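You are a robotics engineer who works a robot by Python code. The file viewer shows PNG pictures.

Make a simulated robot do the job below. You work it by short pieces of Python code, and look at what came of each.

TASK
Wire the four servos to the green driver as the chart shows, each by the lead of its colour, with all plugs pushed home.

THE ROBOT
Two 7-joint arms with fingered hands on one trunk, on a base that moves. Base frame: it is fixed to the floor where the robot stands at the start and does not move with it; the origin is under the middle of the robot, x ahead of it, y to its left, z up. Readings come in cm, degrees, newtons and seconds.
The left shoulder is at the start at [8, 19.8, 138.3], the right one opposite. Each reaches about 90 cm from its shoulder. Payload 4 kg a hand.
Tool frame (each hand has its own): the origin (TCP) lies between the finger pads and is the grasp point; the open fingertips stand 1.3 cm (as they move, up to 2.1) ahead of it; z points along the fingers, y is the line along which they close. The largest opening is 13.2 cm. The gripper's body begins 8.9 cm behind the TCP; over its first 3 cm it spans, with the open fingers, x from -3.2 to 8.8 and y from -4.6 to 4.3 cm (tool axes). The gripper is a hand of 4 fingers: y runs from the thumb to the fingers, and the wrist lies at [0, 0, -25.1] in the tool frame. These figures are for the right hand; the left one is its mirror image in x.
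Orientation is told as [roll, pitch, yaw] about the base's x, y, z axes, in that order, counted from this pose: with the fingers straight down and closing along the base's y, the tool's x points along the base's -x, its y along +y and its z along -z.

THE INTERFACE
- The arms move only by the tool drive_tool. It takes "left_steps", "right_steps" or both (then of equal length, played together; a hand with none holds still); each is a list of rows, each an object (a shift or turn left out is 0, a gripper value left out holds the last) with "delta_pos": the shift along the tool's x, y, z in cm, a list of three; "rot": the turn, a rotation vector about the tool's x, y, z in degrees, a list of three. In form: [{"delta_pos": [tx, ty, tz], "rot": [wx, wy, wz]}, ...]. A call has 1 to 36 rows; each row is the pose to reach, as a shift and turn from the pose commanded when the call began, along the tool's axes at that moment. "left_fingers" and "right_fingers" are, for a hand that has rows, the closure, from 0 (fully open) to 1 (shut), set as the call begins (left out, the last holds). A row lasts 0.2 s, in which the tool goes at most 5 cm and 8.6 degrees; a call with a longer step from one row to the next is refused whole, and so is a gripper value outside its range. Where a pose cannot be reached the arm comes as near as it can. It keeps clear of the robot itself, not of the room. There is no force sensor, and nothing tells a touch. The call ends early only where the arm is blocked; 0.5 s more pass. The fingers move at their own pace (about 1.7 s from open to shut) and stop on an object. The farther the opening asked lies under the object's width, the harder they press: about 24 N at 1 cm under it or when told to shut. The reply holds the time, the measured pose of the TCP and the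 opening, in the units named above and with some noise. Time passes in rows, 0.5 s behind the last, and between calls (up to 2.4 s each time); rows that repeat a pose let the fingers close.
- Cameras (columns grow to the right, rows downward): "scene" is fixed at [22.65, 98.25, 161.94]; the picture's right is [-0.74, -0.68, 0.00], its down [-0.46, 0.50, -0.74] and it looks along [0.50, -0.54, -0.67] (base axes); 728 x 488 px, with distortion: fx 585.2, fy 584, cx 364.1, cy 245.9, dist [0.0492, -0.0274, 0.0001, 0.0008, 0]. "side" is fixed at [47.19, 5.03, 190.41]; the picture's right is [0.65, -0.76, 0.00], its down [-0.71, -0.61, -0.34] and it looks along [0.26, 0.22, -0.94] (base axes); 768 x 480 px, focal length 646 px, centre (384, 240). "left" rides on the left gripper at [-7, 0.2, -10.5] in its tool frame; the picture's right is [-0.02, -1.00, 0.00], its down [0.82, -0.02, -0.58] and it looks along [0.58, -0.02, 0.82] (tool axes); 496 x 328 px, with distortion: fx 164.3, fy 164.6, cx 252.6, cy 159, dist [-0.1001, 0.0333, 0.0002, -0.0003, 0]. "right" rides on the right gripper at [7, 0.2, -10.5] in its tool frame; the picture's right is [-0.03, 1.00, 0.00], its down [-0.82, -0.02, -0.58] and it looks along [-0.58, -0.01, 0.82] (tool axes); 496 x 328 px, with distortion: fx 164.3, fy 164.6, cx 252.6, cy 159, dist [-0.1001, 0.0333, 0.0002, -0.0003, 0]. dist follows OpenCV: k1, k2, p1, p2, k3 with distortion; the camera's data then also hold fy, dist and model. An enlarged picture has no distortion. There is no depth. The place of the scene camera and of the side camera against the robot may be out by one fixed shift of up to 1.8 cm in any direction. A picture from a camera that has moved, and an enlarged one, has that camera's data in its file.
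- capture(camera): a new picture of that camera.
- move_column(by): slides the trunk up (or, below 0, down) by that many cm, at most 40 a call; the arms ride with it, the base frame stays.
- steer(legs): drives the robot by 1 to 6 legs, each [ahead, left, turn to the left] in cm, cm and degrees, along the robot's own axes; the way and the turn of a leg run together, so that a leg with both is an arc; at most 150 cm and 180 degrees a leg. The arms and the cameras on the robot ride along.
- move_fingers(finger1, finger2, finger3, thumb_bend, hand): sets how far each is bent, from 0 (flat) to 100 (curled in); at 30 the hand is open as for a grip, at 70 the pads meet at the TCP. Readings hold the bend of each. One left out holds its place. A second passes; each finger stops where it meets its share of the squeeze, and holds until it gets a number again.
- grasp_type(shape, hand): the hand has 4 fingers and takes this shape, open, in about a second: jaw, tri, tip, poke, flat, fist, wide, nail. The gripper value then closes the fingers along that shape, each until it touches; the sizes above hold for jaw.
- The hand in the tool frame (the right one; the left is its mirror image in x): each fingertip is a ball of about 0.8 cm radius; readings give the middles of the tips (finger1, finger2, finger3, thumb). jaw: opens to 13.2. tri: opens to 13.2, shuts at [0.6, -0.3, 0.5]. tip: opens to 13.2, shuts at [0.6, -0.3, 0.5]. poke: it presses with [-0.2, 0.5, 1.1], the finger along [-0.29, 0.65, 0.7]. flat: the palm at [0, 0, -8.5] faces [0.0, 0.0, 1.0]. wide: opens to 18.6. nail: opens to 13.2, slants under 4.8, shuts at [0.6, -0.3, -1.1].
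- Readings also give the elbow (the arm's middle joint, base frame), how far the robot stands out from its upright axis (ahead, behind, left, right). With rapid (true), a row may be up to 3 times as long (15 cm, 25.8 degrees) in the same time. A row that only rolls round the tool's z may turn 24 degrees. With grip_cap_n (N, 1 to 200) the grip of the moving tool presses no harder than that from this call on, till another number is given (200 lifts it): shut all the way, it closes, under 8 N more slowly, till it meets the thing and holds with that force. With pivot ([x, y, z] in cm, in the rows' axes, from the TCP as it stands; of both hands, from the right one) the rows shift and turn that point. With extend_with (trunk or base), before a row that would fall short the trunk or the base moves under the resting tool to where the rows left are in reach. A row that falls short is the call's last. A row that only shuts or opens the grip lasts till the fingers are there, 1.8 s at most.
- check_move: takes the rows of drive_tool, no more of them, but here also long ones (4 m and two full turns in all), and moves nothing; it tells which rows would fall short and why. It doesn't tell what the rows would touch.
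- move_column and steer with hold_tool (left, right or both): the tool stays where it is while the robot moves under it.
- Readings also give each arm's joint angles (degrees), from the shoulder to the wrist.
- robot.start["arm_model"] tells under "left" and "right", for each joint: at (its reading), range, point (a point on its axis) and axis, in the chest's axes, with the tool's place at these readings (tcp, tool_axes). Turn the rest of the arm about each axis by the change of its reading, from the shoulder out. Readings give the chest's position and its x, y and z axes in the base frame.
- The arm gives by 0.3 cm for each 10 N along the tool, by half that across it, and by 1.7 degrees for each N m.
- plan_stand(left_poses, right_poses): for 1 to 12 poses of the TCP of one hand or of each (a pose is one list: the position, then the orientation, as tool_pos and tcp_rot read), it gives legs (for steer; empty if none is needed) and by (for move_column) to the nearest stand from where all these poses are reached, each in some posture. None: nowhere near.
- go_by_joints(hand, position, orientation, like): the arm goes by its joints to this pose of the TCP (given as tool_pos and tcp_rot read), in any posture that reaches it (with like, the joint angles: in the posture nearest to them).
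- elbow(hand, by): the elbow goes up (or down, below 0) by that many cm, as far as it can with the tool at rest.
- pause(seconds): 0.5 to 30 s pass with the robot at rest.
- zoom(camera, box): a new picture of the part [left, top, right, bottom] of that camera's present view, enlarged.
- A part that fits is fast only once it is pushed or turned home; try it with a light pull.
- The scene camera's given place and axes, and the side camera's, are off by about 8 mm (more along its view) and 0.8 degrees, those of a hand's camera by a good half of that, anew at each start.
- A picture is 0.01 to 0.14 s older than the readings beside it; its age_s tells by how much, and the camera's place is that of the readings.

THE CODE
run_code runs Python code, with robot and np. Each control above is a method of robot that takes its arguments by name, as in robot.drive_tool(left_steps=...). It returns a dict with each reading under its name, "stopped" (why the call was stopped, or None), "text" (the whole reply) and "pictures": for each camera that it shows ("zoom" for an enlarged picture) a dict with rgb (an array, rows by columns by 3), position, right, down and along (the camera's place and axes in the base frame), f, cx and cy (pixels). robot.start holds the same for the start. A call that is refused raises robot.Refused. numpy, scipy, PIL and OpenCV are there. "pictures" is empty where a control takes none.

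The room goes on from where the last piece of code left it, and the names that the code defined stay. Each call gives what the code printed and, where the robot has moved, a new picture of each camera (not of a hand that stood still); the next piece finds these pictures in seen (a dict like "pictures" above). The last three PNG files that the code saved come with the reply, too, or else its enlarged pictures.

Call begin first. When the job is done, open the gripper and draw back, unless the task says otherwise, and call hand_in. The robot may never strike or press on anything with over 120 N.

Request:
begin()

```text
The code runs in /workdir/runs/start0.
time: 0.0
left_tool_pos: [41.59, 37.29, 105.35]
left_tcp_rot: [0.1, 0.1, 0.0]
left_opening: 13.19
left_shape: jaw
left_bend: [30.0, 30.0, 30.0, 30.0]
left_fingertips: [[-1.79, 7.34, 0.55], [1.85, 7.35, 0.55], [1.77, -7.38, 0.55], [-1.8, -7.5, 0.47]]
left_joint angles: [27.6, -28.8, 95.2, 50.2, 68.9, -158.2, 131.3]
left_elbow: [15.71, 23.67, 120.28]
right_tool_pos: [45.04, -8.76, 101.67]
right_tcp_rot: [-0.1, 0.0, 0.0]
right_opening: 13.18
right_shape: jaw
right_bend: [30.0, 30.0, 30.0, 30.0]
right_fingertips: [[1.84, 7.41, 0.48], [-1.86, 7.44, 0.47], [-1.82, -7.4, 0.55], [1.84, -7.4, 0.54]]
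right_joint angles: [-16.5, -20.5, 74.5, 64.1, 105.8, 163.9, 32.3]
right_elbow: [17.45, -17.06, 115.43]
trunk travel left (down, up): [-79.3, 4.7]
robot x, y, heading: [0.16, -0.08, 0.1]
stands out: [51.1, 27.5, 45.6, 28.1]
chest position: [0.25, 0.04, 138.37]
chest axes: [[1.0, 0.0, -0.0017], [0.0, 1.0, -0.0006], [0.0017, 0.0006, 1.0]]
at 0 s; pictures: scene, right, left, side
```

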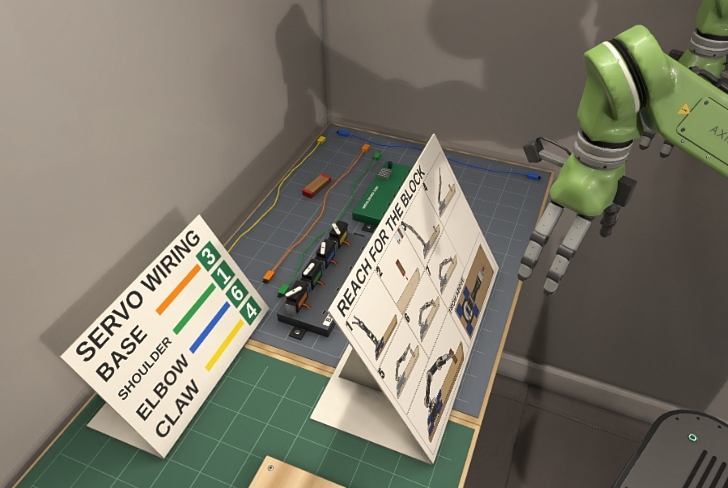

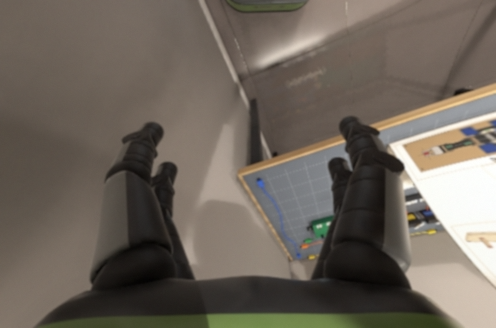

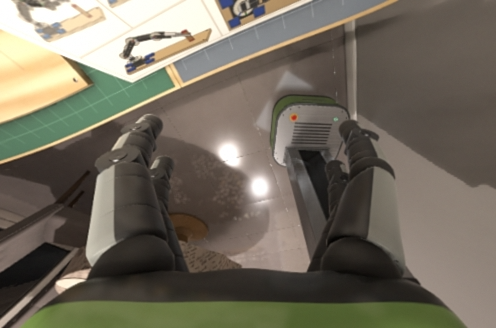

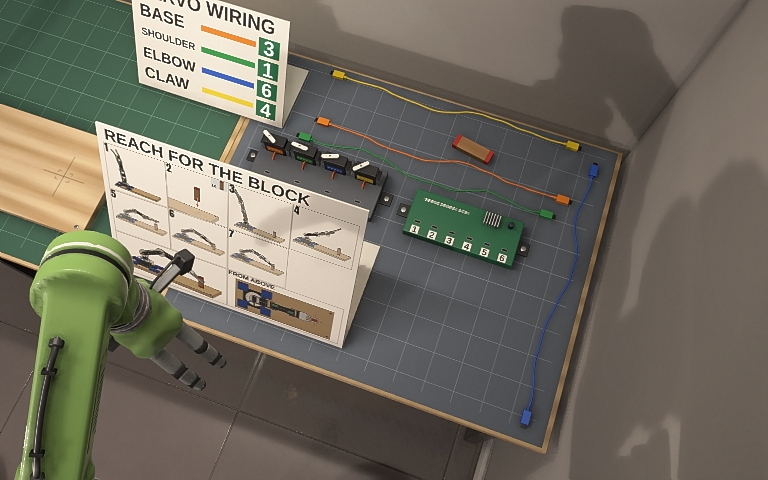

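```python
import cv2, json
from PIL import Image
print(robot.start.keys())
print(robot.start['arm_model'])
for k,v in robot.start['pictures'].items():
    print(k,{a:b for a,b in v.items() if a!='rgb'})
z1=robot.zoom(camera='side',box=[230,100,410,230])
z2=robot.zoom(camera='side',box=[390,170,560,290])
z3=robot.zoom(camera='scene',box=[250,190,400,350])
```

```text
dict_keys(['stopped', 'text', 'time', 'left_tool_pos', 'left_tcp_rot', 'left_opening', 'left_shape', 'left_bend', 'left_fingertips', 'left_joint angles', 'left_elbow', 'right_tool_pos', 'right_tcp_rot', 'right_opening', 'right_shape', 'right_bend', 'right_fingertips', 'right_joint angles', 'right_elbow', 'trunk travel left (down, up)', 'robot x, y, heading', 'stands out', 'chest position', 'chest axes', 'pictures', 'arm_model'])
{'left': {'at': [27.59, -28.83, 95.24, 50.2, 68.92, -158.22, 131.32], 'range': [[-107.0, 107.0], [-66.0, 124.0], [-26.0, 95.0], [2.0, 147.0], [-164.0, 164.0], [-164.0, 164.0], [-172.0, 172.0]], 'point': [[7.75, 19.66, 10.04], [7.77, 19.67, 0.04], [0.62, 15.93, -14.69], [15.54, 23.73, -18.08], [24.71, 28.52, -16.91], [41.13, 37.1, -7.58], [41.15, 37.12, -14.58]], 'axis': [[-0.0017, -0.0006, 1.0], [0.4632, -0.8863, 0.0002], [0.4632, -0.8863, 0.0002], [0.4632, -0.8863, 0.0002], [-0.7916, -0.4138, -0.4496], [-0.5737, -0.6511, 0.4969], [-0.0033, -0.0021, 1.0]], 'slides': [False, False, False, False, False, False, False], 'tcp': [41.21, 37.16, -32.71], 'tool_axes': [[-1.0, 0.0005, -0.0033], [0.0005, 1.0, 0.0021], [0.0033, 0.0021, -1.0]]}, 'right': {'at': [-16.47, -20.46, 74.54, 64.05, 105.79, 163.9, 32.27], 'range': [[-107.0, 107.0], [-66.0, 124.0], [-26.0, 95.0], [2.0, 147.0], [-164.0, 164.0], [-164.0, 164.0], [-172.0, 172.0]], 'point': [[7.75, -19.84, 10.02], [7.77, -19.84, 0.01], [2.17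, -21.49, -15.73], [17.25, -17.03, -22.64], [27.13, -14.11, -21.19], [44.66, -8.93, -11.38], [44.68, -8.92, -18.38]], 'axis': [[0.0017, 0.0006, -1.0], [0.2836, -0.959, -0.0001], [0.2836, -0.959, -0.0001], [0.2836, -0.959, -0.0001], [0.8449, 0.2498, 0.4731], [0.7337, 0.4627, -0.4975], [0.003, 0.0011, -1.0]], 'slides': [False, False, False, False, False, False, False], 'tcp': [44.73, -8.9, -36.51], 'tool_axes': [[-1.0, 0.0001, -0.003], [0.0002, 1.0, 0.0011], [0.003, 0.0011, -1.0]]}}
scene {'position': array([ 22.65,  98.25, 161.94]), 'right': array([-0.7359, -0.6771,  0.    ]), 'down': array([-0.4564,  0.496 , -0.7387]), 'along': array([ 0.5002, -0.5436, -0.674 ]), 'f': 585.2, 'cx': 364.1, 'cy': 245.9, 'fy': 584.0, 'dist': array([ 0.0492, -0.0274,  0.0001,  0.0008,  0.    ]), 'model': 'radial', 'age_s': 0.1}
right {'position': array([ 38.03,  -8.54, 112.26]), 'right': array([2.550e-02, 9.997e-01, 2.000e-04]), 'down': array([ 0.8173, -0.0209,  0.5759]), 'along': array([ 0.5757, -0.0145, -0.8175]), 'f': 164.3, 'cx': 252.6, 'cy': 159.0, 'fy': 164.6, 'dist': array([-0.1001,  0.0333,  0.0002, -0.0003,  0.    ]), 'model': 'radial', 'age_s': 0.033}
left {'position': array([ 48.5 ,  37.29, 116.  ]), 'right': array([ 2.420e-02, -9.997e-01, -2.000e-04]), 'down': array([-0.817 , -0.02  ,  0.5763]), 'along': array([-0.5762, -0.0138, -0.8172]), 'f': 164.3, 'cx': 252.6, 'cy': 159.0, 'fy': 164.6, 'dist': array([-0.1001,  0.0333,  0.0002, -0.0003,  0.    ]), 'model': 'radial', 'age_s': 0.03}
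side {'position': array([ 47.19,   5.03, 190.41]), 'right': array([ 0.6489, -0.7609,  0.    ]), 'down': array([-0.7147, -0.6095, -0.343 ]), 'along': array([ 0.261 ,  0.2226, -0.9393]), 'f': 646.4, 'cx': 384.0, 'cy': 240.0, 'age_s': 0.087}
at 0 s; pictures: 002_zoom.png, 003_zoom.png, 004_zoom.png
```

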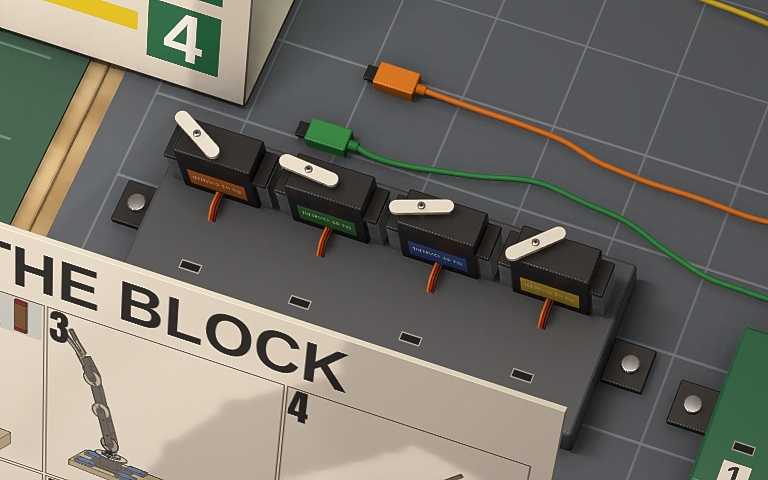

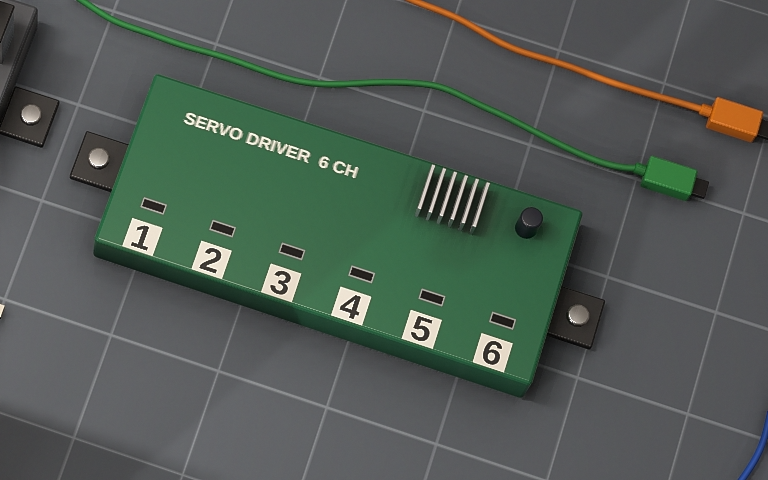

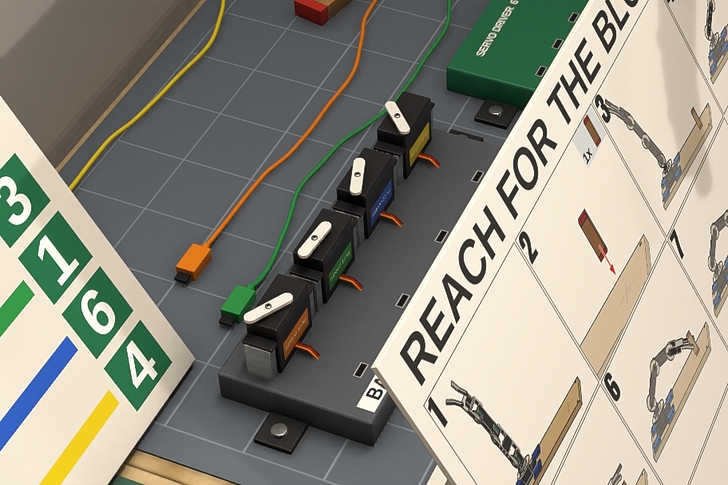

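```python
import os
print(os.getcwd(), os.listdir('.'))
print({a:b for a,b in z1['pictures']['zoom'].items() if a!='rgb'})
z4=robot.zoom(camera='scene',box=[300,110,450,230])
z5=robot.zoom(camera='scene',box=[450,130,580,220])
z6=robot.zoom(camera='side',box=[520,120,640,230])
```

```text
/workdir/runs/start0 ['now.json', '.link', '.new', '.mark', '.shown', 'printed.txt', 'pics']
{'position': array([ 47.19,   5.03, 190.41]), 'right': array([ 0.6489, -0.7609,  0.    ]), 'down': array([-0.7147, -0.6095, -0.343 ]), 'along': array([ 0.261 ,  0.2226, -0.9393]), 'f': 2386.5, 'cx': 620.3, 'cy': 516.9, 'age_s': 0.087}
at 0 s; pictures: 005_zoom.png, 006_zoom.png, 007_zoom.png
```

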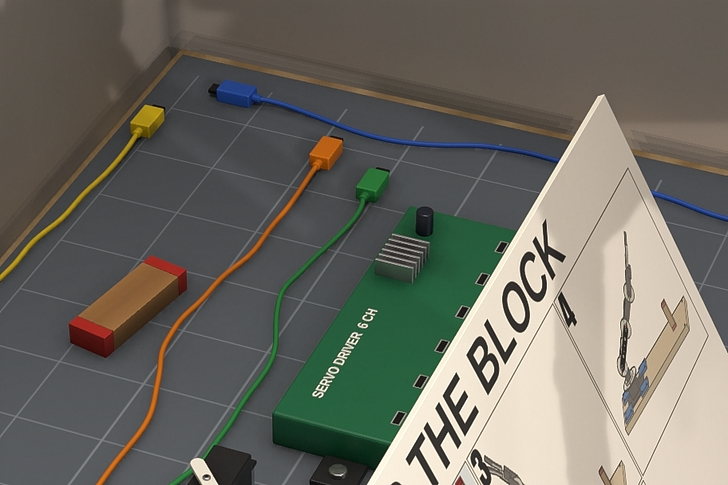

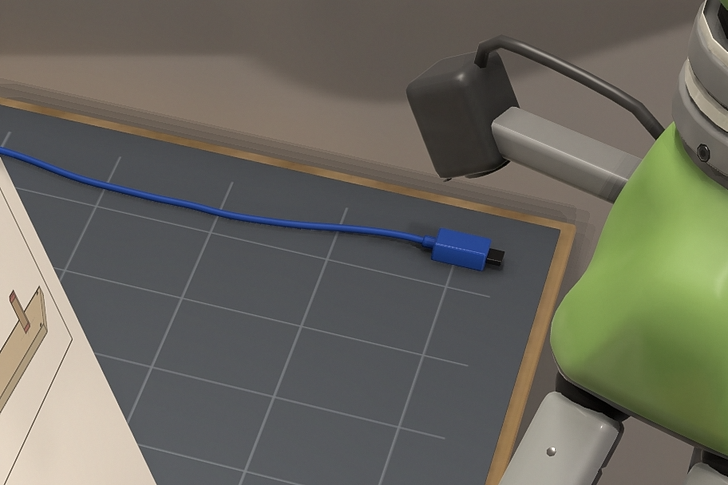

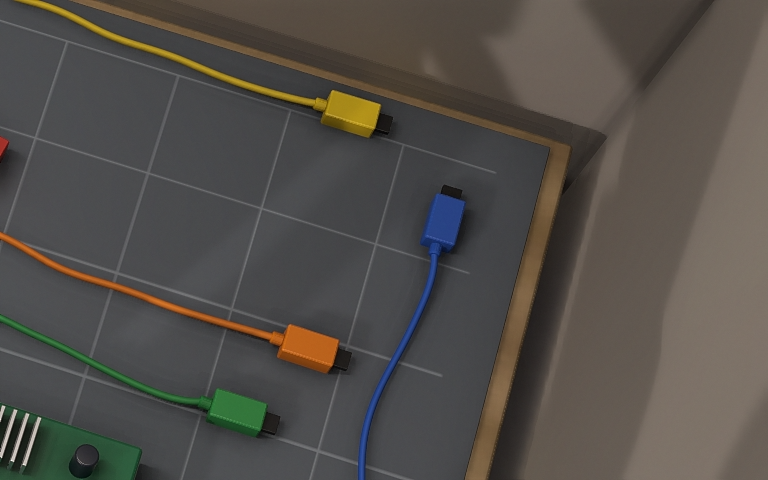

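```python
from scipy.spatial.transform import Rotation as Rot
np.set_printoptions(precision=2,suppress=True,linewidth=150)
def P(z): 
    if 'pictures' in z: 
        p=z['pictures']; return p['zoom'] if 'zoom' in p else list(p.values())[0]
    return z
def ray(c,u,v):
    c=P(c)
    if 'dist' in c and c['dist'] is not None:
        K=np.array([[c['f'],0,c['cx']],[0,c.get('fy',c['f']),c['cy']],[0,0,1.]])
        x,y=cv2.undistortPointsIter(np.array([[[u,v]]],float),K,np.array(c['dist']),None,None,(3,100,1e-9))[0,0]
    else:
        x=(u-c['cx'])/c['f']; y=(v-c['cy'])/c.get('fy',c['f'])
    d=np.array(c['along'])+x*np.array(c['right'])+y*np.array(c['down'])
    return np.array(c['position']),d/np.linalg.norm(d)
def tri(*obs):
    A=np.zeros((3,3));b=np.zeros(3);rs=[]
    for c,u,v in obs:
        o,d=ray(c,u,v);M=np.eye(3)-np.outer(d,d);A+=M;b+=M@o;rs.append((o,M))
    p=np.linalg.solve(A,b)
    return p,[round(float(np.linalg.norm(M@(p-o))),2) for o,M in rs]
def onz(c,u,v,z):
    o,d=ray(c,u,v);return o+d*(z-o[2])/d[2]
def proj(c,p):
    c=P(c);q=np.array(p,float)-c['position']
    x,y,zz=q@c['right'],q@c['down'],q@c['along'];x/=zz;y/=zz
    if 'dist' in c and c['dist'] is not None:
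        k1,k2,p1,p2,k3=c['dist'];r2=x*x+y*y;s=1+k1*r2+k2*r2*r2+k3*r2**3
        x,y=x*s+2*p1*x*y+p2*(r2+2*x*x),y*s+p1*(r2+2*y*y)+2*p2*x*y
    return np.array([c['cx']+c['f']*x,c['cy']+c.get('fy',c['f'])*y])
S0=robot.start['pictures']
print('sock1',tri((z2,153,206),(z4,398,417)))
print('sock2',tri((z2,222,228),(z4,421,381)))
print('sock3',tri((z2,291,251),(z4,443,346)))
print('sock4',tri((z2,361,274),(z4,464,312)))
print('sock5',tri((z2,431,297),(z4,483,279)))
print('sock6',tri((z2,502,320),(z4,502,247)))
print('ssA',tri((z1,190,266),(z3,360,370)))
print('ssB',tri((z1,299,302),(z3,402,300)))
print('ssC',tri((z1,410,339),(z3,441,236)))
print('ssD',tri((z1,522,375),(z3,478,176)))
print('hornA',tri((z1,197,133),(z3,268,306)))
print('hornD',tri((z1,536,242),(z3,397,117)))
print('yellowR',tri((z6,352,111),(z4,149,116)))
print('orangeR',tri((z6,309,347),(z4,327,148)))
print('greenR',tri((z6,238,411),(z4,373,180)))
print('blueFar',tri((z6,444,219),(z4,237,88)))
print('corner',tri((z6,571,146),(z4,180,47)))
print('grid',tri((z6,261,208),(z4,172,199)))
print('orangeL',tri((z1,397,78),(z3,194,255)))
print('greenL',tri((z1,329,135),(z3,238,297)))
print('sign top R',tri((z1,566,406),(z4,603,95)))
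print('sign top L',tri((S0['side'],96,122),(z3,375,367)))
print('sign bot R side', onz(S0['side'],343,347,75), 'chart', tri((S0['side'],292,21),(S0['scene'],200,214)),tri((z1,245,104),(z3,194,362)))
print('cornernear',tri((S0['side'],545,452),(z5,576,222)))
```

```text
sock1 (array([82.4 , 27.49, 86.54]), [0.03, 0.03])
sock2 (array([83.47, 24.55, 86.59]), [0.02, 0.02])
sock3 (array([84.53, 21.61, 86.65]), [0.05, 0.05])
sock4 (array([85.6 , 18.67, 86.71]), [0.07, 0.07])
sock5 (array([86.7 , 15.76, 86.76]), [0.06, 0.06])
sock6 (array([87.8 , 12.83, 86.82]), [0.07, 0.07])
ssA (array([72.59, 54.06, 86.03]), [0.08, 0.08])
ssB (array([74.58, 48.67, 86.16]), [0.08, 0.08])
ssC (array([76.57, 43.28, 86.2 ]), [0.06, 0.06])
ssD (array([78.54, 37.9 , 86.33]), [0.0, 0.0])
hornA (array([76.84, 56.7 , 90.27]), [0.11, 0.11])
hornD (array([82.84, 40.58, 90.41]), [0.04, 0.04])
yellowR (array([112.5 ,  15.59,  85.88]), [0.06, 0.06])
orangeR (array([102.57,  10.77,  85.71]), [0.02, 0.02])
greenR (array([98.47, 11.33, 85.6 ]), [0.01, 0.01])
blueFar (array([110.78,   9.85,  85.94]), [0.04, 0.04])
corner (array([117.67,   7.79,  85.07]), [0.13, 0.13])
grid (array([109.3 ,  16.52,  81.58]), [0.54, 0.54])
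orangeL (array([87.19, 53.89, 85.12]), [0.14, 0.14])
greenL (array([82.65, 54.35, 85.  ]), [0.16, 0.16])
sign top R (array([ 71.36,  28.28, 110.22]), [0.1, 0.1])
sign top L (array([ 56.75,  67.21, 109.5 ]), [0.13, 0.13])
sign bot R side [58.95 24.72 75.  ] chart (array([ 91.13,  62.48, 102.49]), [0.05, 0.05]) (array([81.36, 59.1 , 84.2 ]), [0.06, 0.06])
cornernear (array([ 65.75, -11.85,  84.61]), [0.38, 0.38])
at 0 s; pictures: none, as the robot has not moved
```

```python
def show(r,keys=None):
    for k in (keys or ['time','stopped','left_tool_pos','left_tcp_rot','left_opening','right_tool_pos','right_tcp_rot','right_opening']):
        print(k,r.get(k),end=' | ')
    print()
r=robot.grasp_type(shape='tip',hand='left')
print(r['text'])
za=robot.zoom(camera='scene',box=[480,120,680,320])
r=robot.drive_tool(left_steps=[{}],left_fingers=0.88)
print(r['text'])
zb=robot.zoom(camera='scene',box=[480,120,680,320])
zc=robot.zoom(camera='side',box=[80,230,280,420])
```

```text
time: 0.9
left_tool_pos: [41.63, 37.29, 105.37]
left_tcp_rot: [0.0, 0.2, 0.0]
left_opening: 13.19
left_shape: tip
left_bend: [30.0, 30.0, 30.0, 30.0]
left_fingertips: [[-1.79, 7.34, 0.55], [1.85, 7.35, 0.55], [1.77, -7.38, 0.55], [-1.8, -7.5, 0.47]]
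left_joint angles: [27.6, -28.7, 95.3, 49.9, 69.0, -158.3, 131.4]
left_elbow: [15.59, 23.64, 120.39]
right_tool_pos: [45.07, -8.76, 101.72]
right_tcp_rot: [-0.1, 0.1, 0.0]
right_opening: 13.18
right_shape: jaw
right_bend: [30.0, 30.0, 30.0, 30.0]
right_fingertips: [[1.84, 7.41, 0.48], [-1.86, 7.44, 0.47], [-1.82, -7.4, 0.55], [1.84, -7.4, 0.54]]
right_joint angles: [-16.5, -20.4, 74.7, 63.7, 105.7, 164.0, 32.2]
right_elbow: [17.26, -16.74, 115.67]
trunk travel left (down, up): [-79.3, 4.7]
robot x, y, heading: [0.16, -0.08, 0.1]
stands out: [51.2, 27.5, 45.6, 28.1]
chest position: [0.25, 0.04, 138.37]
chest axes: [[1.0, 0.0, -0.0016], [0.0, 1.0, -0.0006], [0.0016, 0.0006, 1.0]]
time: 4.2
left_tool_pos: [41.26, 37.32, 105.42]
left_tcp_rot: [0.0, 0.2, 0.0]
left_opening: 1.57
left_shape: tip
left_bend: [65.0, 65.0, 66.0, 65.0]
left_fingertips: [[-1.8, 1.56, 0.57], [1.78, 1.6, 0.48], [1.82, -1.41, 0.47], [-1.77, -1.61, 0.5]]
left_joint angles: [27.6, -29.4, 95.7, 50.3, 69.0, -158.3, 131.4]
left_elbow: [15.47, 23.65, 120.14]
right_tool_pos: [45.07, -8.76, 101.71]
right_tcp_rot: [-0.1, 0.1, 0.0]
right_opening: 13.18
right_shape: jaw
right_bend: [30.0, 30.0, 30.0, 30.0]
right_fingertips: [[1.84, 7.41, 0.48], [-1.86, 7.44, 0.47], [-1.82, -7.4, 0.55], [1.84, -7.4, 0.54]]
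right_joint angles: [-16.5, -20.4, 74.7, 63.7, 105.7, 164.0, 32.2]
right_elbow: [17.26, -16.74, 115.67]
left joints allow a turn about the tool's z of: [300.0, -40.0]
trunk travel left (down, up): [-79.3, 4.7]
robot x, y, heading: [0.16, -0.08, 0.1]
stands out: [51.2, 27.5, 43.3, 28.1]
chest position: [0.25, 0.04, 138.37]
chest axes: [[1.0, 0.0, -0.0016], [0.0, 1.0, -0.0006], [0.0016, 0.0006, 1.0]]
at 4 s; pictures: scene, left, side, 009_zoom.png, 011_zoom.png, 012_zoom.png
```

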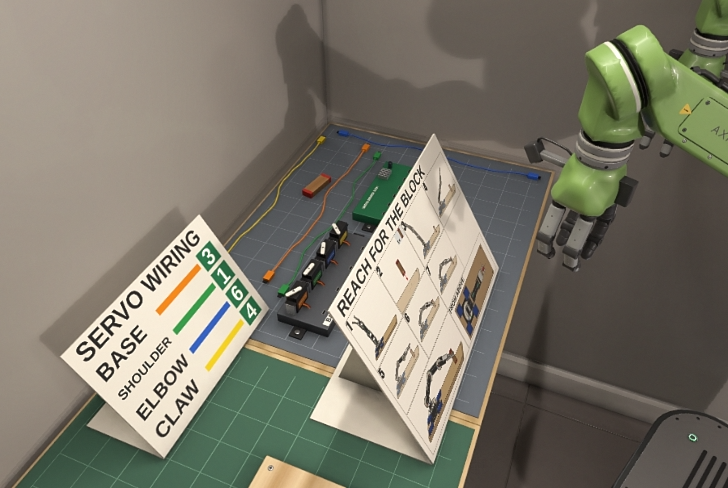

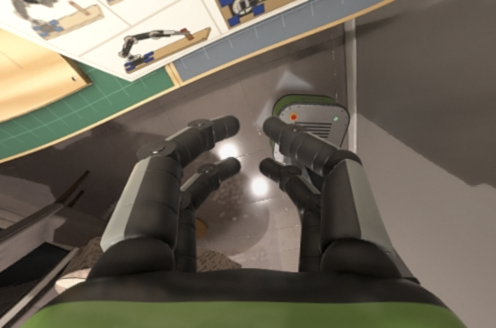

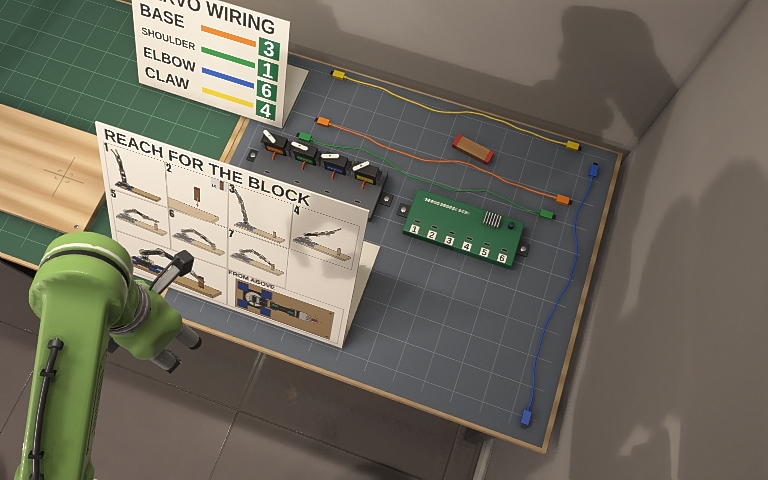

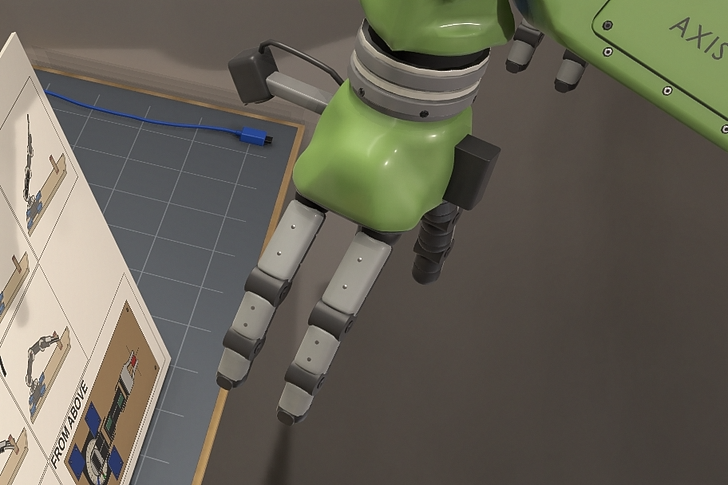

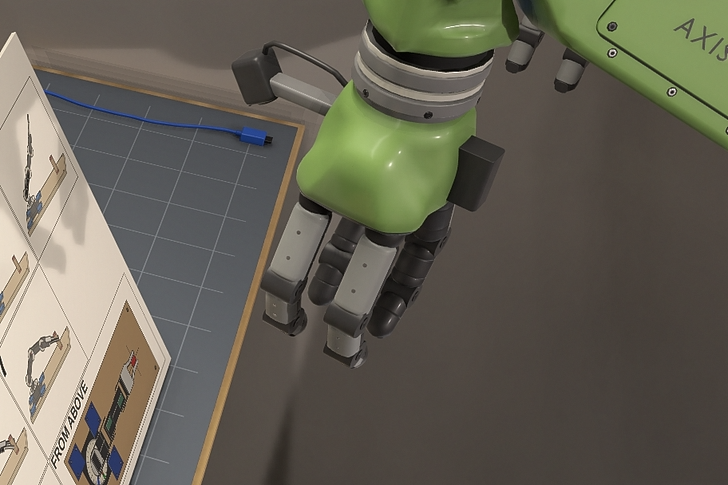

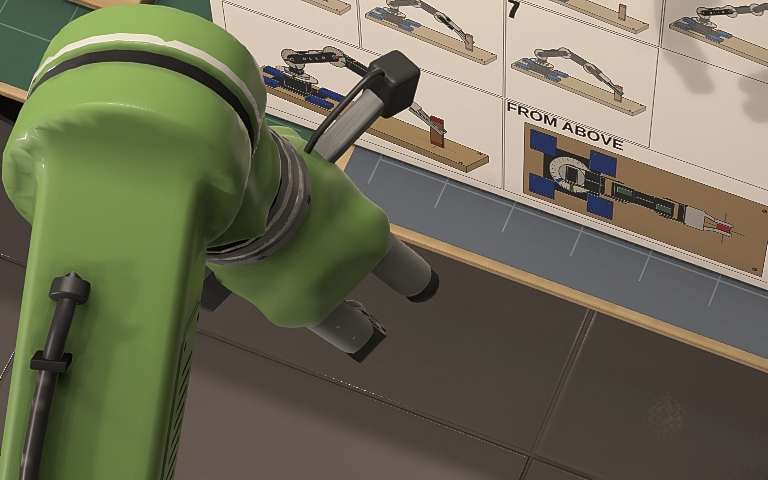

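```python
r=robot.drive_tool(left_steps=[{}],left_fingers=1.0)
print('tip shut',r['left_bend'],r['left_fingertips'],r['left_opening'])
r=robot.grasp_type(shape='nail',hand='left')
for c in [0.6,0.7,0.8,0.85,0.9,1.0,0.88]:
    r=robot.drive_tool(left_steps=[{}],left_fingers=c)
    print(c,r['left_bend'],r['left_fingertips'],r['left_opening'])
za=robot.zoom(camera='left',box=[130,70,370,230])
zb=robot.zoom(camera='scene',box=[510,180,630,300])
```

```text
tip shut [71.0, 71.0, 71.0, 70.0] [[-1.81, 0.59, 0.47], [1.81, 0.46, 0.57], [1.92, -0.44, 0.57], [-1.82, -0.48, 0.52]] 0.0
0.6 [57.0, 57.0, 57.0, 40.0] [[-1.86, 3.36, -0.72], [1.84, 3.44, -0.66], [1.85, -3.39, -0.67], [-1.83, -3.4, -0.76]] 5.25
0.7 [62.0, 62.0, 62.0, 47.0] [[-1.78, 2.76, -0.92], [1.78, 2.82, -1.1], [1.8, -2.84, -1.1], [-1.83, -2.75, -1.07]] 4.02
0.8 [68.0, 68.0, 68.0, 52.0] [[-1.86, 2.01, -1.14], [1.87, 2.05, -1.16], [1.86, -2.12, -1.06], [-1.84, -2.1, -1.15]] 2.53
0.85 [71.0, 71.0, 70.0, 54.0] [[-1.79, 1.53, -1.11], [1.77, 1.66, -1.09], [1.77, -1.61, -1.11], [-1.76, -1.66, -1.08]] 1.84
0.9 [72.0, 72.0, 72.0, 56.0] [[-1.72, 1.44, -1.04], [1.8, 1.47, -1.1], [1.78, -1.37, -1.13], [-1.85, -1.45, -1.15]] 1.16
1.0 [76.0, 76.0, 76.0, 86.0] [[-1.81, 0.5, -1.13], [1.8, 0.61, -1.1], [1.8, -0.65, -1.1], [-1.8, -0.59, -1.16]] 0.0
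0.88 [71.0, 71.0, 71.0, 55.0] [[-1.74, 1.59, -1.12], [1.72, 1.53, -1.05], [1.83, -1.58, -1.11], [-1.83, -1.58, -1.11]] 1.46
at 15 s; pictures: scene, side, 023_zoom.png, 024_zoom.png
```

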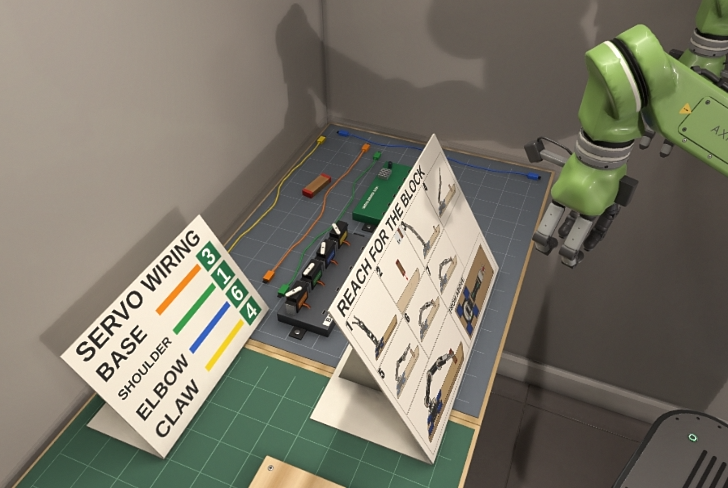

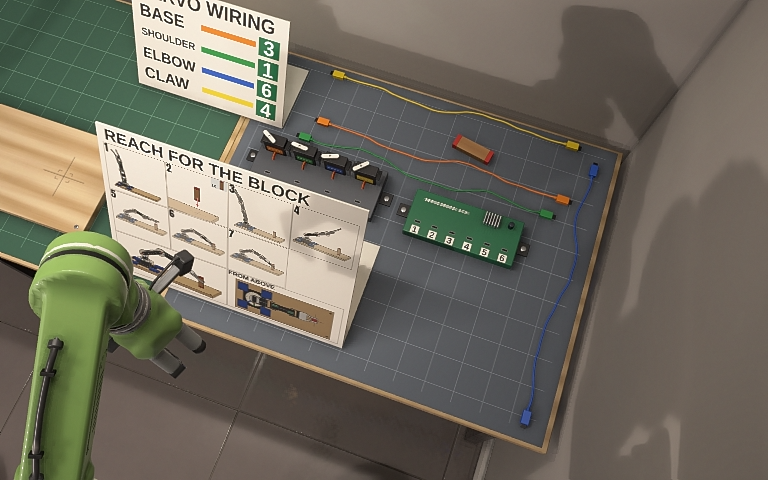

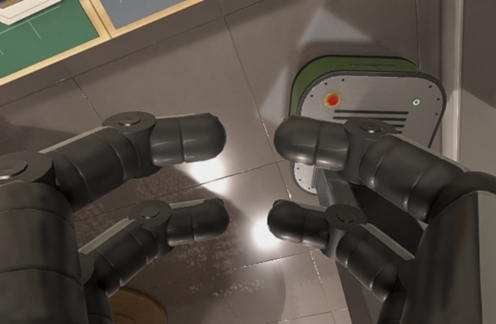

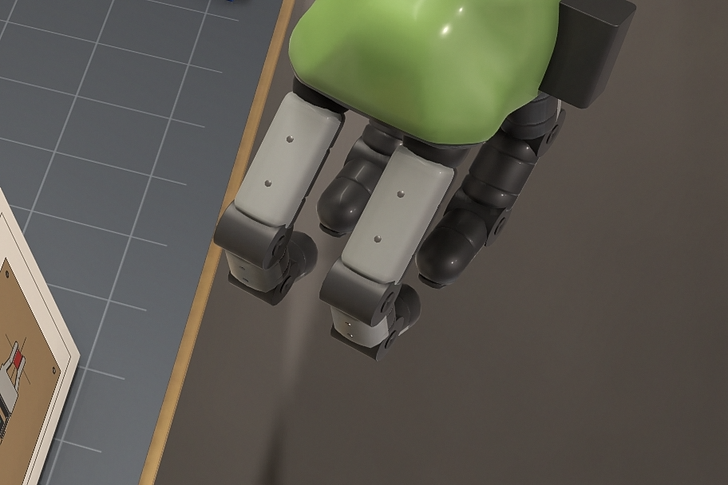

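```python
R0=np.array([[-1,0,0],[0,1,0],[0,0,-1.]])
def rpy2R(rpy): return Rot.from_euler('xyz',rpy,degrees=True).as_matrix()@R0
def R2rpy(R): return Rot.from_matrix(R@R0.T).as_euler('xyz',degrees=True)
AM=robot.start['arm_model']
def fk(hand,q,chest=None,cax=None):
    m=AM[hand];T=np.eye(4);pts=[]
    for i in range(7):
        p=np.array(m['point'][i]);ax=np.array(m['axis'][i]);ax=ax/np.linalg.norm(ax)
        pts.append(T[:3,:3]@p+T[:3,3])
        Rr=Rot.from_rotvec(ax*np.radians(q[i]-m['at'][i])).as_matrix()
        Ti=np.eye(4);Ti[:3,:3]=Rr;Ti[:3,3]=p-Rr@p
        T=T@Ti
    tcp=T[:3,:3]@np.array(m['tcp'])+T[:3,3];R=T[:3,:3]@np.array(m['tool_axes']).T
    pts=np.array(pts)
    if chest is not None:
        C=np.array(cax).T
        return C@tcp+chest,C@R,pts@C.T+chest
    return tcp,R,pts
for h in ['left','right']:
    t,R,pts=fk(h,r[h+'_joint angles'],np.array(r['chest position']),r['chest axes'])
    print(t,R2rpy(R),r[h+'_tool_pos'],r[h+'_tcp_rot']);print(pts)
    print(np.linalg.norm(np.diff(pts,axis=0),axis=1))
r=robot.grasp_type(shape='jaw',hand='left')
za=robot.zoom(camera='left',box=[200,0,496,200])
zb=robot.zoom(camera='right',box=[180,0,496,210])
zc=robot.zoom(camera='scene',box=[428,288,728,488])
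```

```text
[ 41.26  37.11 105.58] [ 0.02  0.02 -0.01] [41.3, 37.33, 105.46] [0.0, 0.2, 0.0]
[[  8.02  19.71 148.39]
 [  8.02  19.71 138.38]
 [  0.74  15.9  123.74]
 [ 15.65  23.7  120.31]
 [ 24.82  28.5  121.44]
 [ 41.27  37.09 130.71]
 [ 41.27  37.1  123.71]]
[10.   16.8  17.17 10.41 20.74  7.  ]
[ 44.91  -8.86 101.78] [-0.01  0.07 -0.  ] [45.08, -8.76, 101.72] [-0.1, 0.1, 0.0]
[[  8.02 -19.79 148.39]
 [  8.02 -19.8  138.38]
 [  2.41 -21.46 122.64]
 [ 17.5  -16.99 115.77]
 [ 27.39 -14.06 117.17]
 [ 44.95  -8.86 126.91]
 [ 44.94  -8.86 119.91]]
[10.01 16.79 17.18 10.4  20.75  7.  ]
at 16 s; pictures: scene, left, side, 027_zoom.png, 028_zoom.png, 029_zoom.png
```

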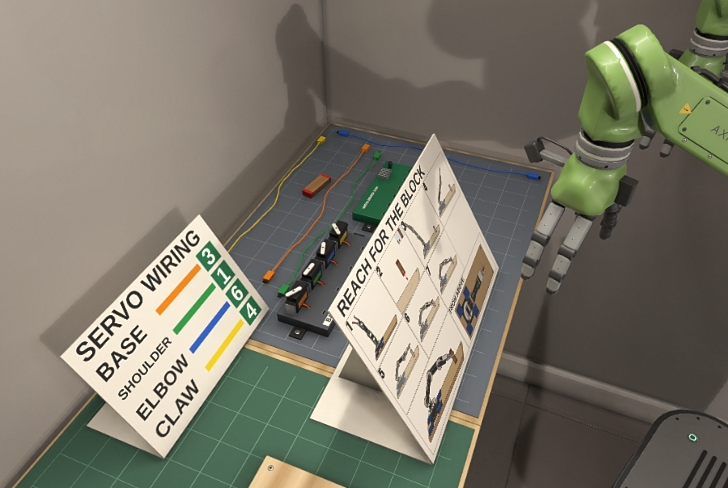

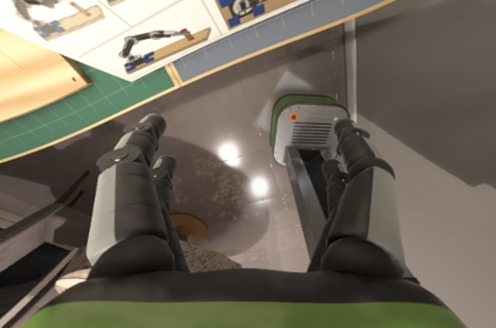

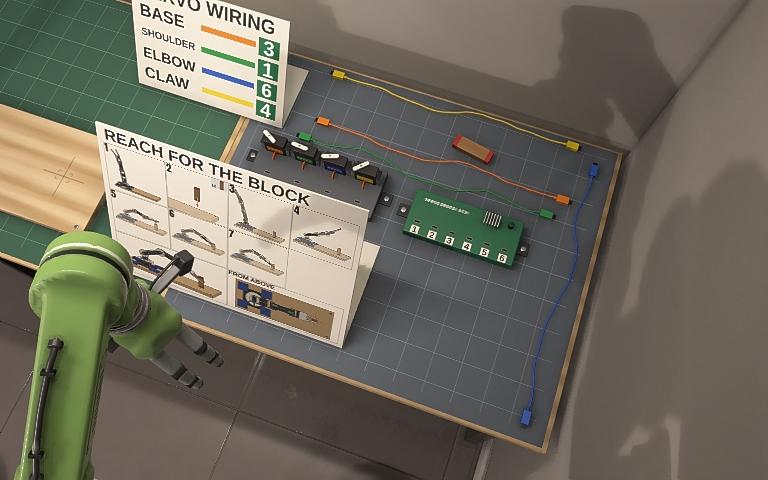

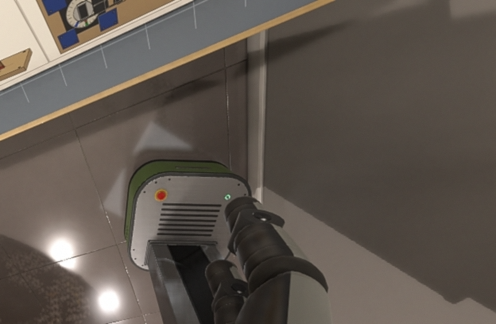

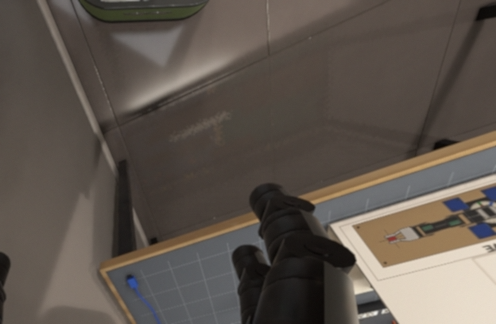

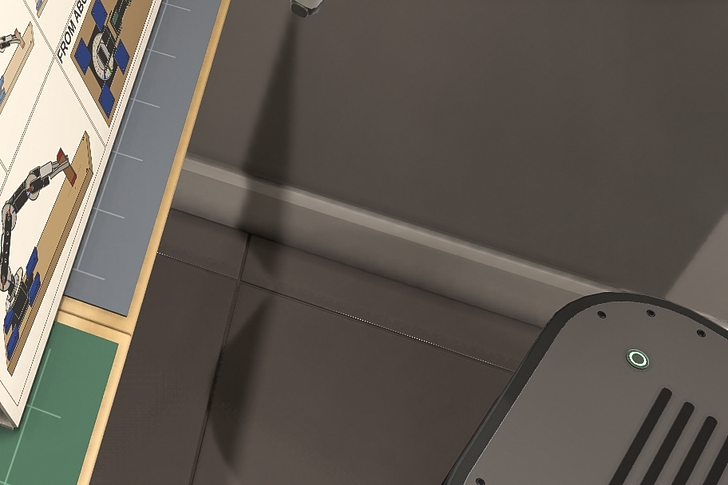

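```python
TH=np.radians(20.2)
Tm=np.array([[np.cos(TH),-np.sin(TH),0],[np.sin(TH),np.cos(TH),0],[0,0,1]])  # table axes in base
def tb(p): return Tm.T@np.array(p,float)
def bs(p): return Tm@np.array(p,float)
print('baseboard floor',tb(onz(zc,200,220,0)),tb(onz(zc,530,327,0)))
print('leg R front',tb(onz(zb,123,162,0)),'leg R back',tb(onz(zb,154,240,0)),'leg L',tb(onz(zb,485,10,0)),tb(onz(zb,440,145,0)))
print('baseboard R cam',tb(onz(zb,60,10,0)),tb(onz(zb,120,150,0)))
print('base', [onz(za,u,v,15) for u,v in [(180,160),(124,220),(250,200)]],[onz(za,u,v,35) for u,v in [(190,174),(135,220),(250,200),(148,243),(215,243)]])
sd=S0['side'];sc=S0['scene']
def zt(p): # table plane as seen by fixed cameras
    return 84.4
for nm,(u,v) in dict(signBR=(343,347),signfootBR=(380,246),tableFL=(165,305),seam=(247,119),blueNear=(526,417),yellowL=(339,75),block=(473,149),chartBL=(138,83),chartfoot=(308,71)).items():
    print(nm,tb(onz(sd,u,v,84.4)))
for nm,(u,v) in dict(signBL=(433,463),signfootL=(310,418),signBR=(499,268),seamfront=(480,423)).items():
    print(nm,tb(onz(sc,u,v,84.4)))
```

```text
baseboard floor [ 54.64 -38.18   0.  ] [ 12.51 -38.1    0.  ]
leg R front [ 61.52 -31.63   0.  ] leg R back [108.08 -31.01   0.  ] leg L [ 60.03 100.95   0.  ] [106.57 101.79   0.  ]
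baseboard R cam [  6.76 -33.18   0.  ] [ 56.14 -30.97   0.  ]
base [array([24.82,  4.95, 15.  ]), array([-1.35, 24.51, 15.  ]), array([  9.37, -28.39,  15.  ])] [array([25.26,  7.2 , 35.  ]), array([ 8.57, 23.08, 35.  ]), array([ 17.07, -15.39,  35.  ]), array([-0.97, 17.04, 35.  ]), array([-0.32, -8.55, 35.  ])]
signBR [62.41  1.67 84.4 ]
signfootBR [81.06  2.1  84.4 ]
tableFL [58.64 32.4  84.4 ]
seam [96.1  34.28 84.4 ]
blueNear [ 62.09 -29.67  84.4 ]
yellowL [111.07  21.67  84.4 ]
block [104.74  -7.36  84.4 ]
chartBL [96.07 57.14 84.4 ]
chartfoot [109.84  27.62  84.4 ]
signBL [61.64 43.64 84.4 ]
signfootL [80.55 43.91 84.4 ]
signBR [61.77  1.86 84.4 ]
seamfront [57.12 35.08 84.4 ]
at 16 s; pictures: none, as the robot has not moved
```

```python
LAST={}
def upd(r):
    global LAST
    LAST=r
    if r.get('stopped'): print('STOPPED:',r['stopped'])
    return r
def pose(hand,r=None):
    r=r or LAST
    return np.array(r[hand+'_tool_pos']),rpy2R(r[hand+'_tcp_rot'])
upd(r)
# turn left hand so that the scene camera sees the finger plane
r=upd(robot.drive_tool(left_steps=[{'rot':[0,0,-20*i]} for i in range(1,4)]+[{'rot':[0,0,-60]}]) if False else robot.drive_tool(left_steps=[{'rot':[0,0,20*i]} for i in range(1,4)]+[{'rot':[0,0,70]}]))
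show(r)
for b in [0,10,20,40,50,60]:
    r=upd(robot.move_fingers(finger1=b,thumb_bend=b,finger2=65,finger3=65,hand='left'))
    print(b,r['left_bend'],r['left_fingertips'])
    if b==0: za=robot.zoom(camera='scene',box=[470,150,690,330])
r=upd(robot.move_fingers(thumb_bend=0,hand='left'))
for b in [70,80,90,100]:
    r=upd(robot.move_fingers(finger1=b,hand='left'))
    print(b,r['left_bend'],r['left_fingertips'])
zb=robot.zoom(camera='scene',box=[470,150,690,330])
```

```text
time 17.0 | stopped None | left_tool_pos [41.29, 37.15, 105.55] | left_tcp_rot [-0.2, 0.0, -70.4] | left_opening 13.2 | right_tool_pos [45.06, -8.77, 101.72] | right_tcp_rot [-0.1, 0.1, 0.0] | right_opening 13.18 | 
0 [1.0, 55.0, 55.0, 15.0] [[-1.82, 10.32, -1.36], [1.83, 3.01, 1.13], [1.83, -2.95, 1.05], [-1.76, -9.78, -1.1]]
10 [10.0, 65.0, 65.0, 25.0] [[-1.82, 9.47, -0.57], [1.82, 1.71, 0.61], [1.82, -1.69, 0.62], [-1.76, -9.69, -0.81]]
20 [20.0, 65.0, 65.0, 24.0] [[-1.83, 8.49, 0.04], [1.82, 1.71, 0.61], [1.82, -1.69, 0.62], [-1.9, -8.73, -0.03]]
40 [35.0, 65.0, 65.0, 42.0] [[-1.85, 6.58, 0.63], [1.82, 1.71, 0.61], [1.82, -1.69, 0.62], [-1.82, -5.79, 0.46]]
50 [49.0, 65.0, 65.0, 50.0] [[-1.74, 4.22, 0.57], [1.82, 1.71, 0.61], [1.82, -1.69, 0.62], [-1.8, -4.09, 0.49]]
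60 [60.0, 65.0, 65.0, 60.0] [[-1.73, 2.49, 0.61], [1.82, 1.71, 0.61], [1.82, -1.69, 0.62], [-1.89, -2.52, 0.48]]
70 [70.0, 65.0, 65.0, 7.0] [[-1.85, 0.91, 0.61], [1.82, 1.71, 0.61], [1.82, -1.69, 0.62], [-1.83, -10.28, -1.25]]
80 [80.0, 65.0, 65.0, 18.0] [[-1.76, -0.78, -0.83], [1.82, 1.71, 0.61], [1.82, -1.69, 0.62], [-1.77, -10.2, -1.22]]
90 [89.0, 65.0, 65.0, 12.0] [[-1.87, -1.81, -2.43], [1.82, 1.71, 0.61], [1.82, -1.69, 0.62], [-1.77, -9.87, -1.0]]
100 [100.0, 65.0, 65.0, 1.0] [[-1.82, -2.18, -4.31], [1.82, 1.71, 0.61], [1.82, -1.69, 0.62], [-1.77, -9.87, -1.0]]
at 29 s; pictures: scene, left, side, 033_zoom.png, 044_zoom.png
```

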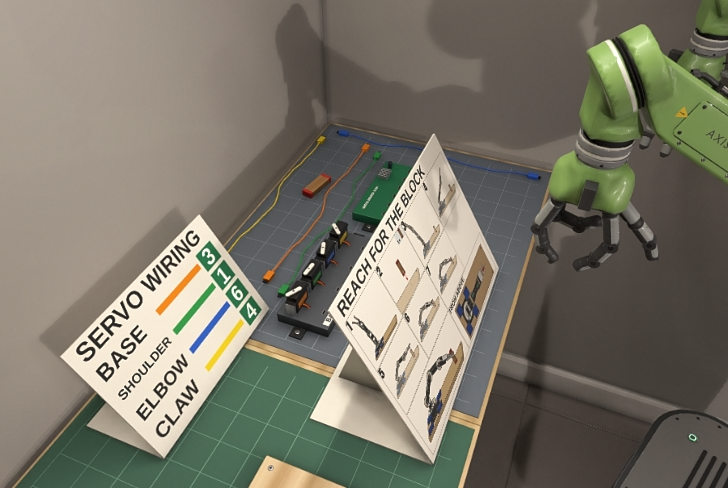

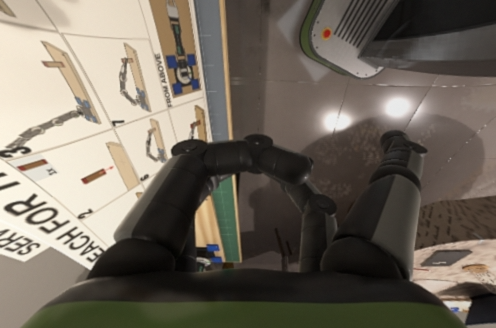

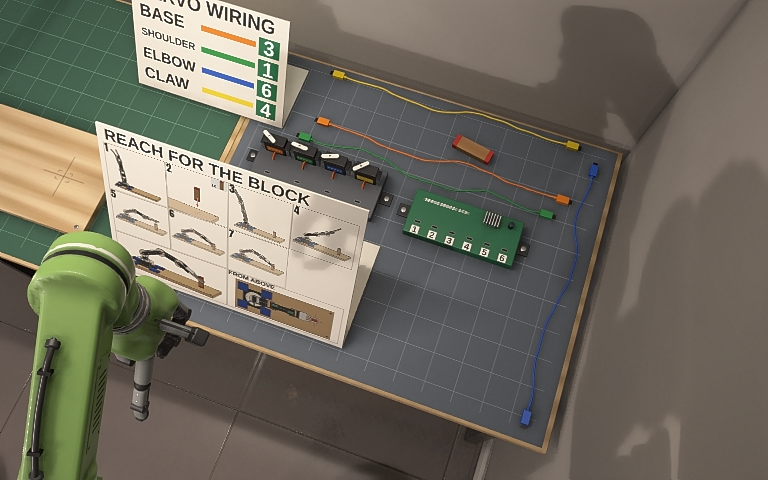

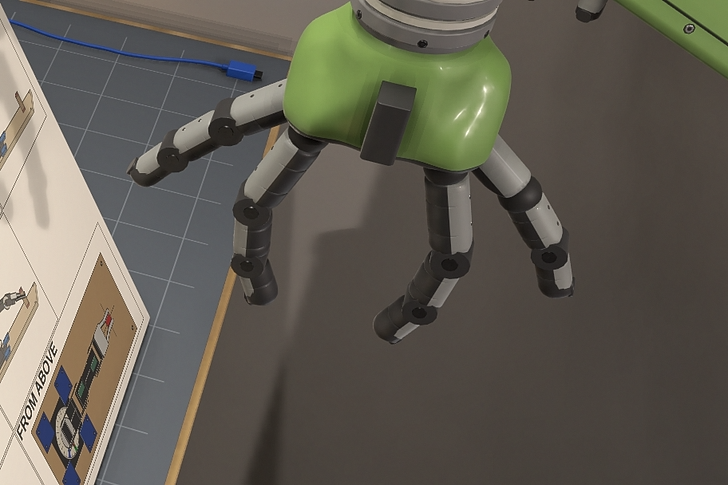

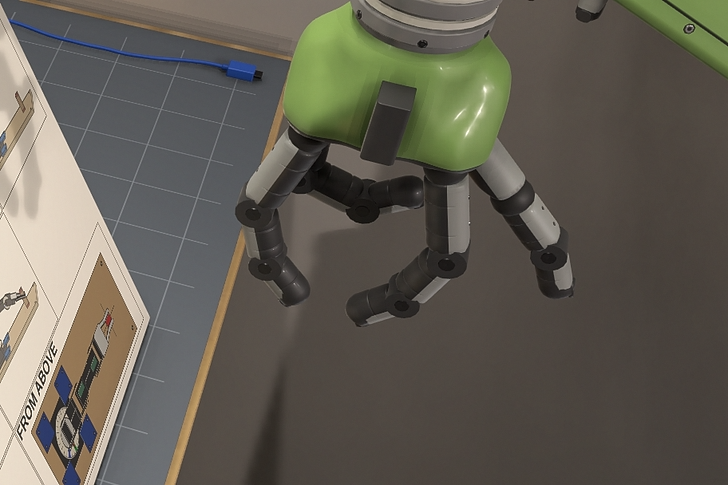

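```python
r=upd(robot.grasp_type(shape='jaw',hand='left'))
z7=robot.zoom(camera='side',box=[245,110,345,185])
z8=robot.zoom(camera='scene',box=[255,250,355,335])
z9=robot.zoom(camera='scene',box=[280,60,400,180])
```

```text
at 30 s; pictures: scene, left, side, 047_zoom.png, 048_zoom.png, 049_zoom.png
```

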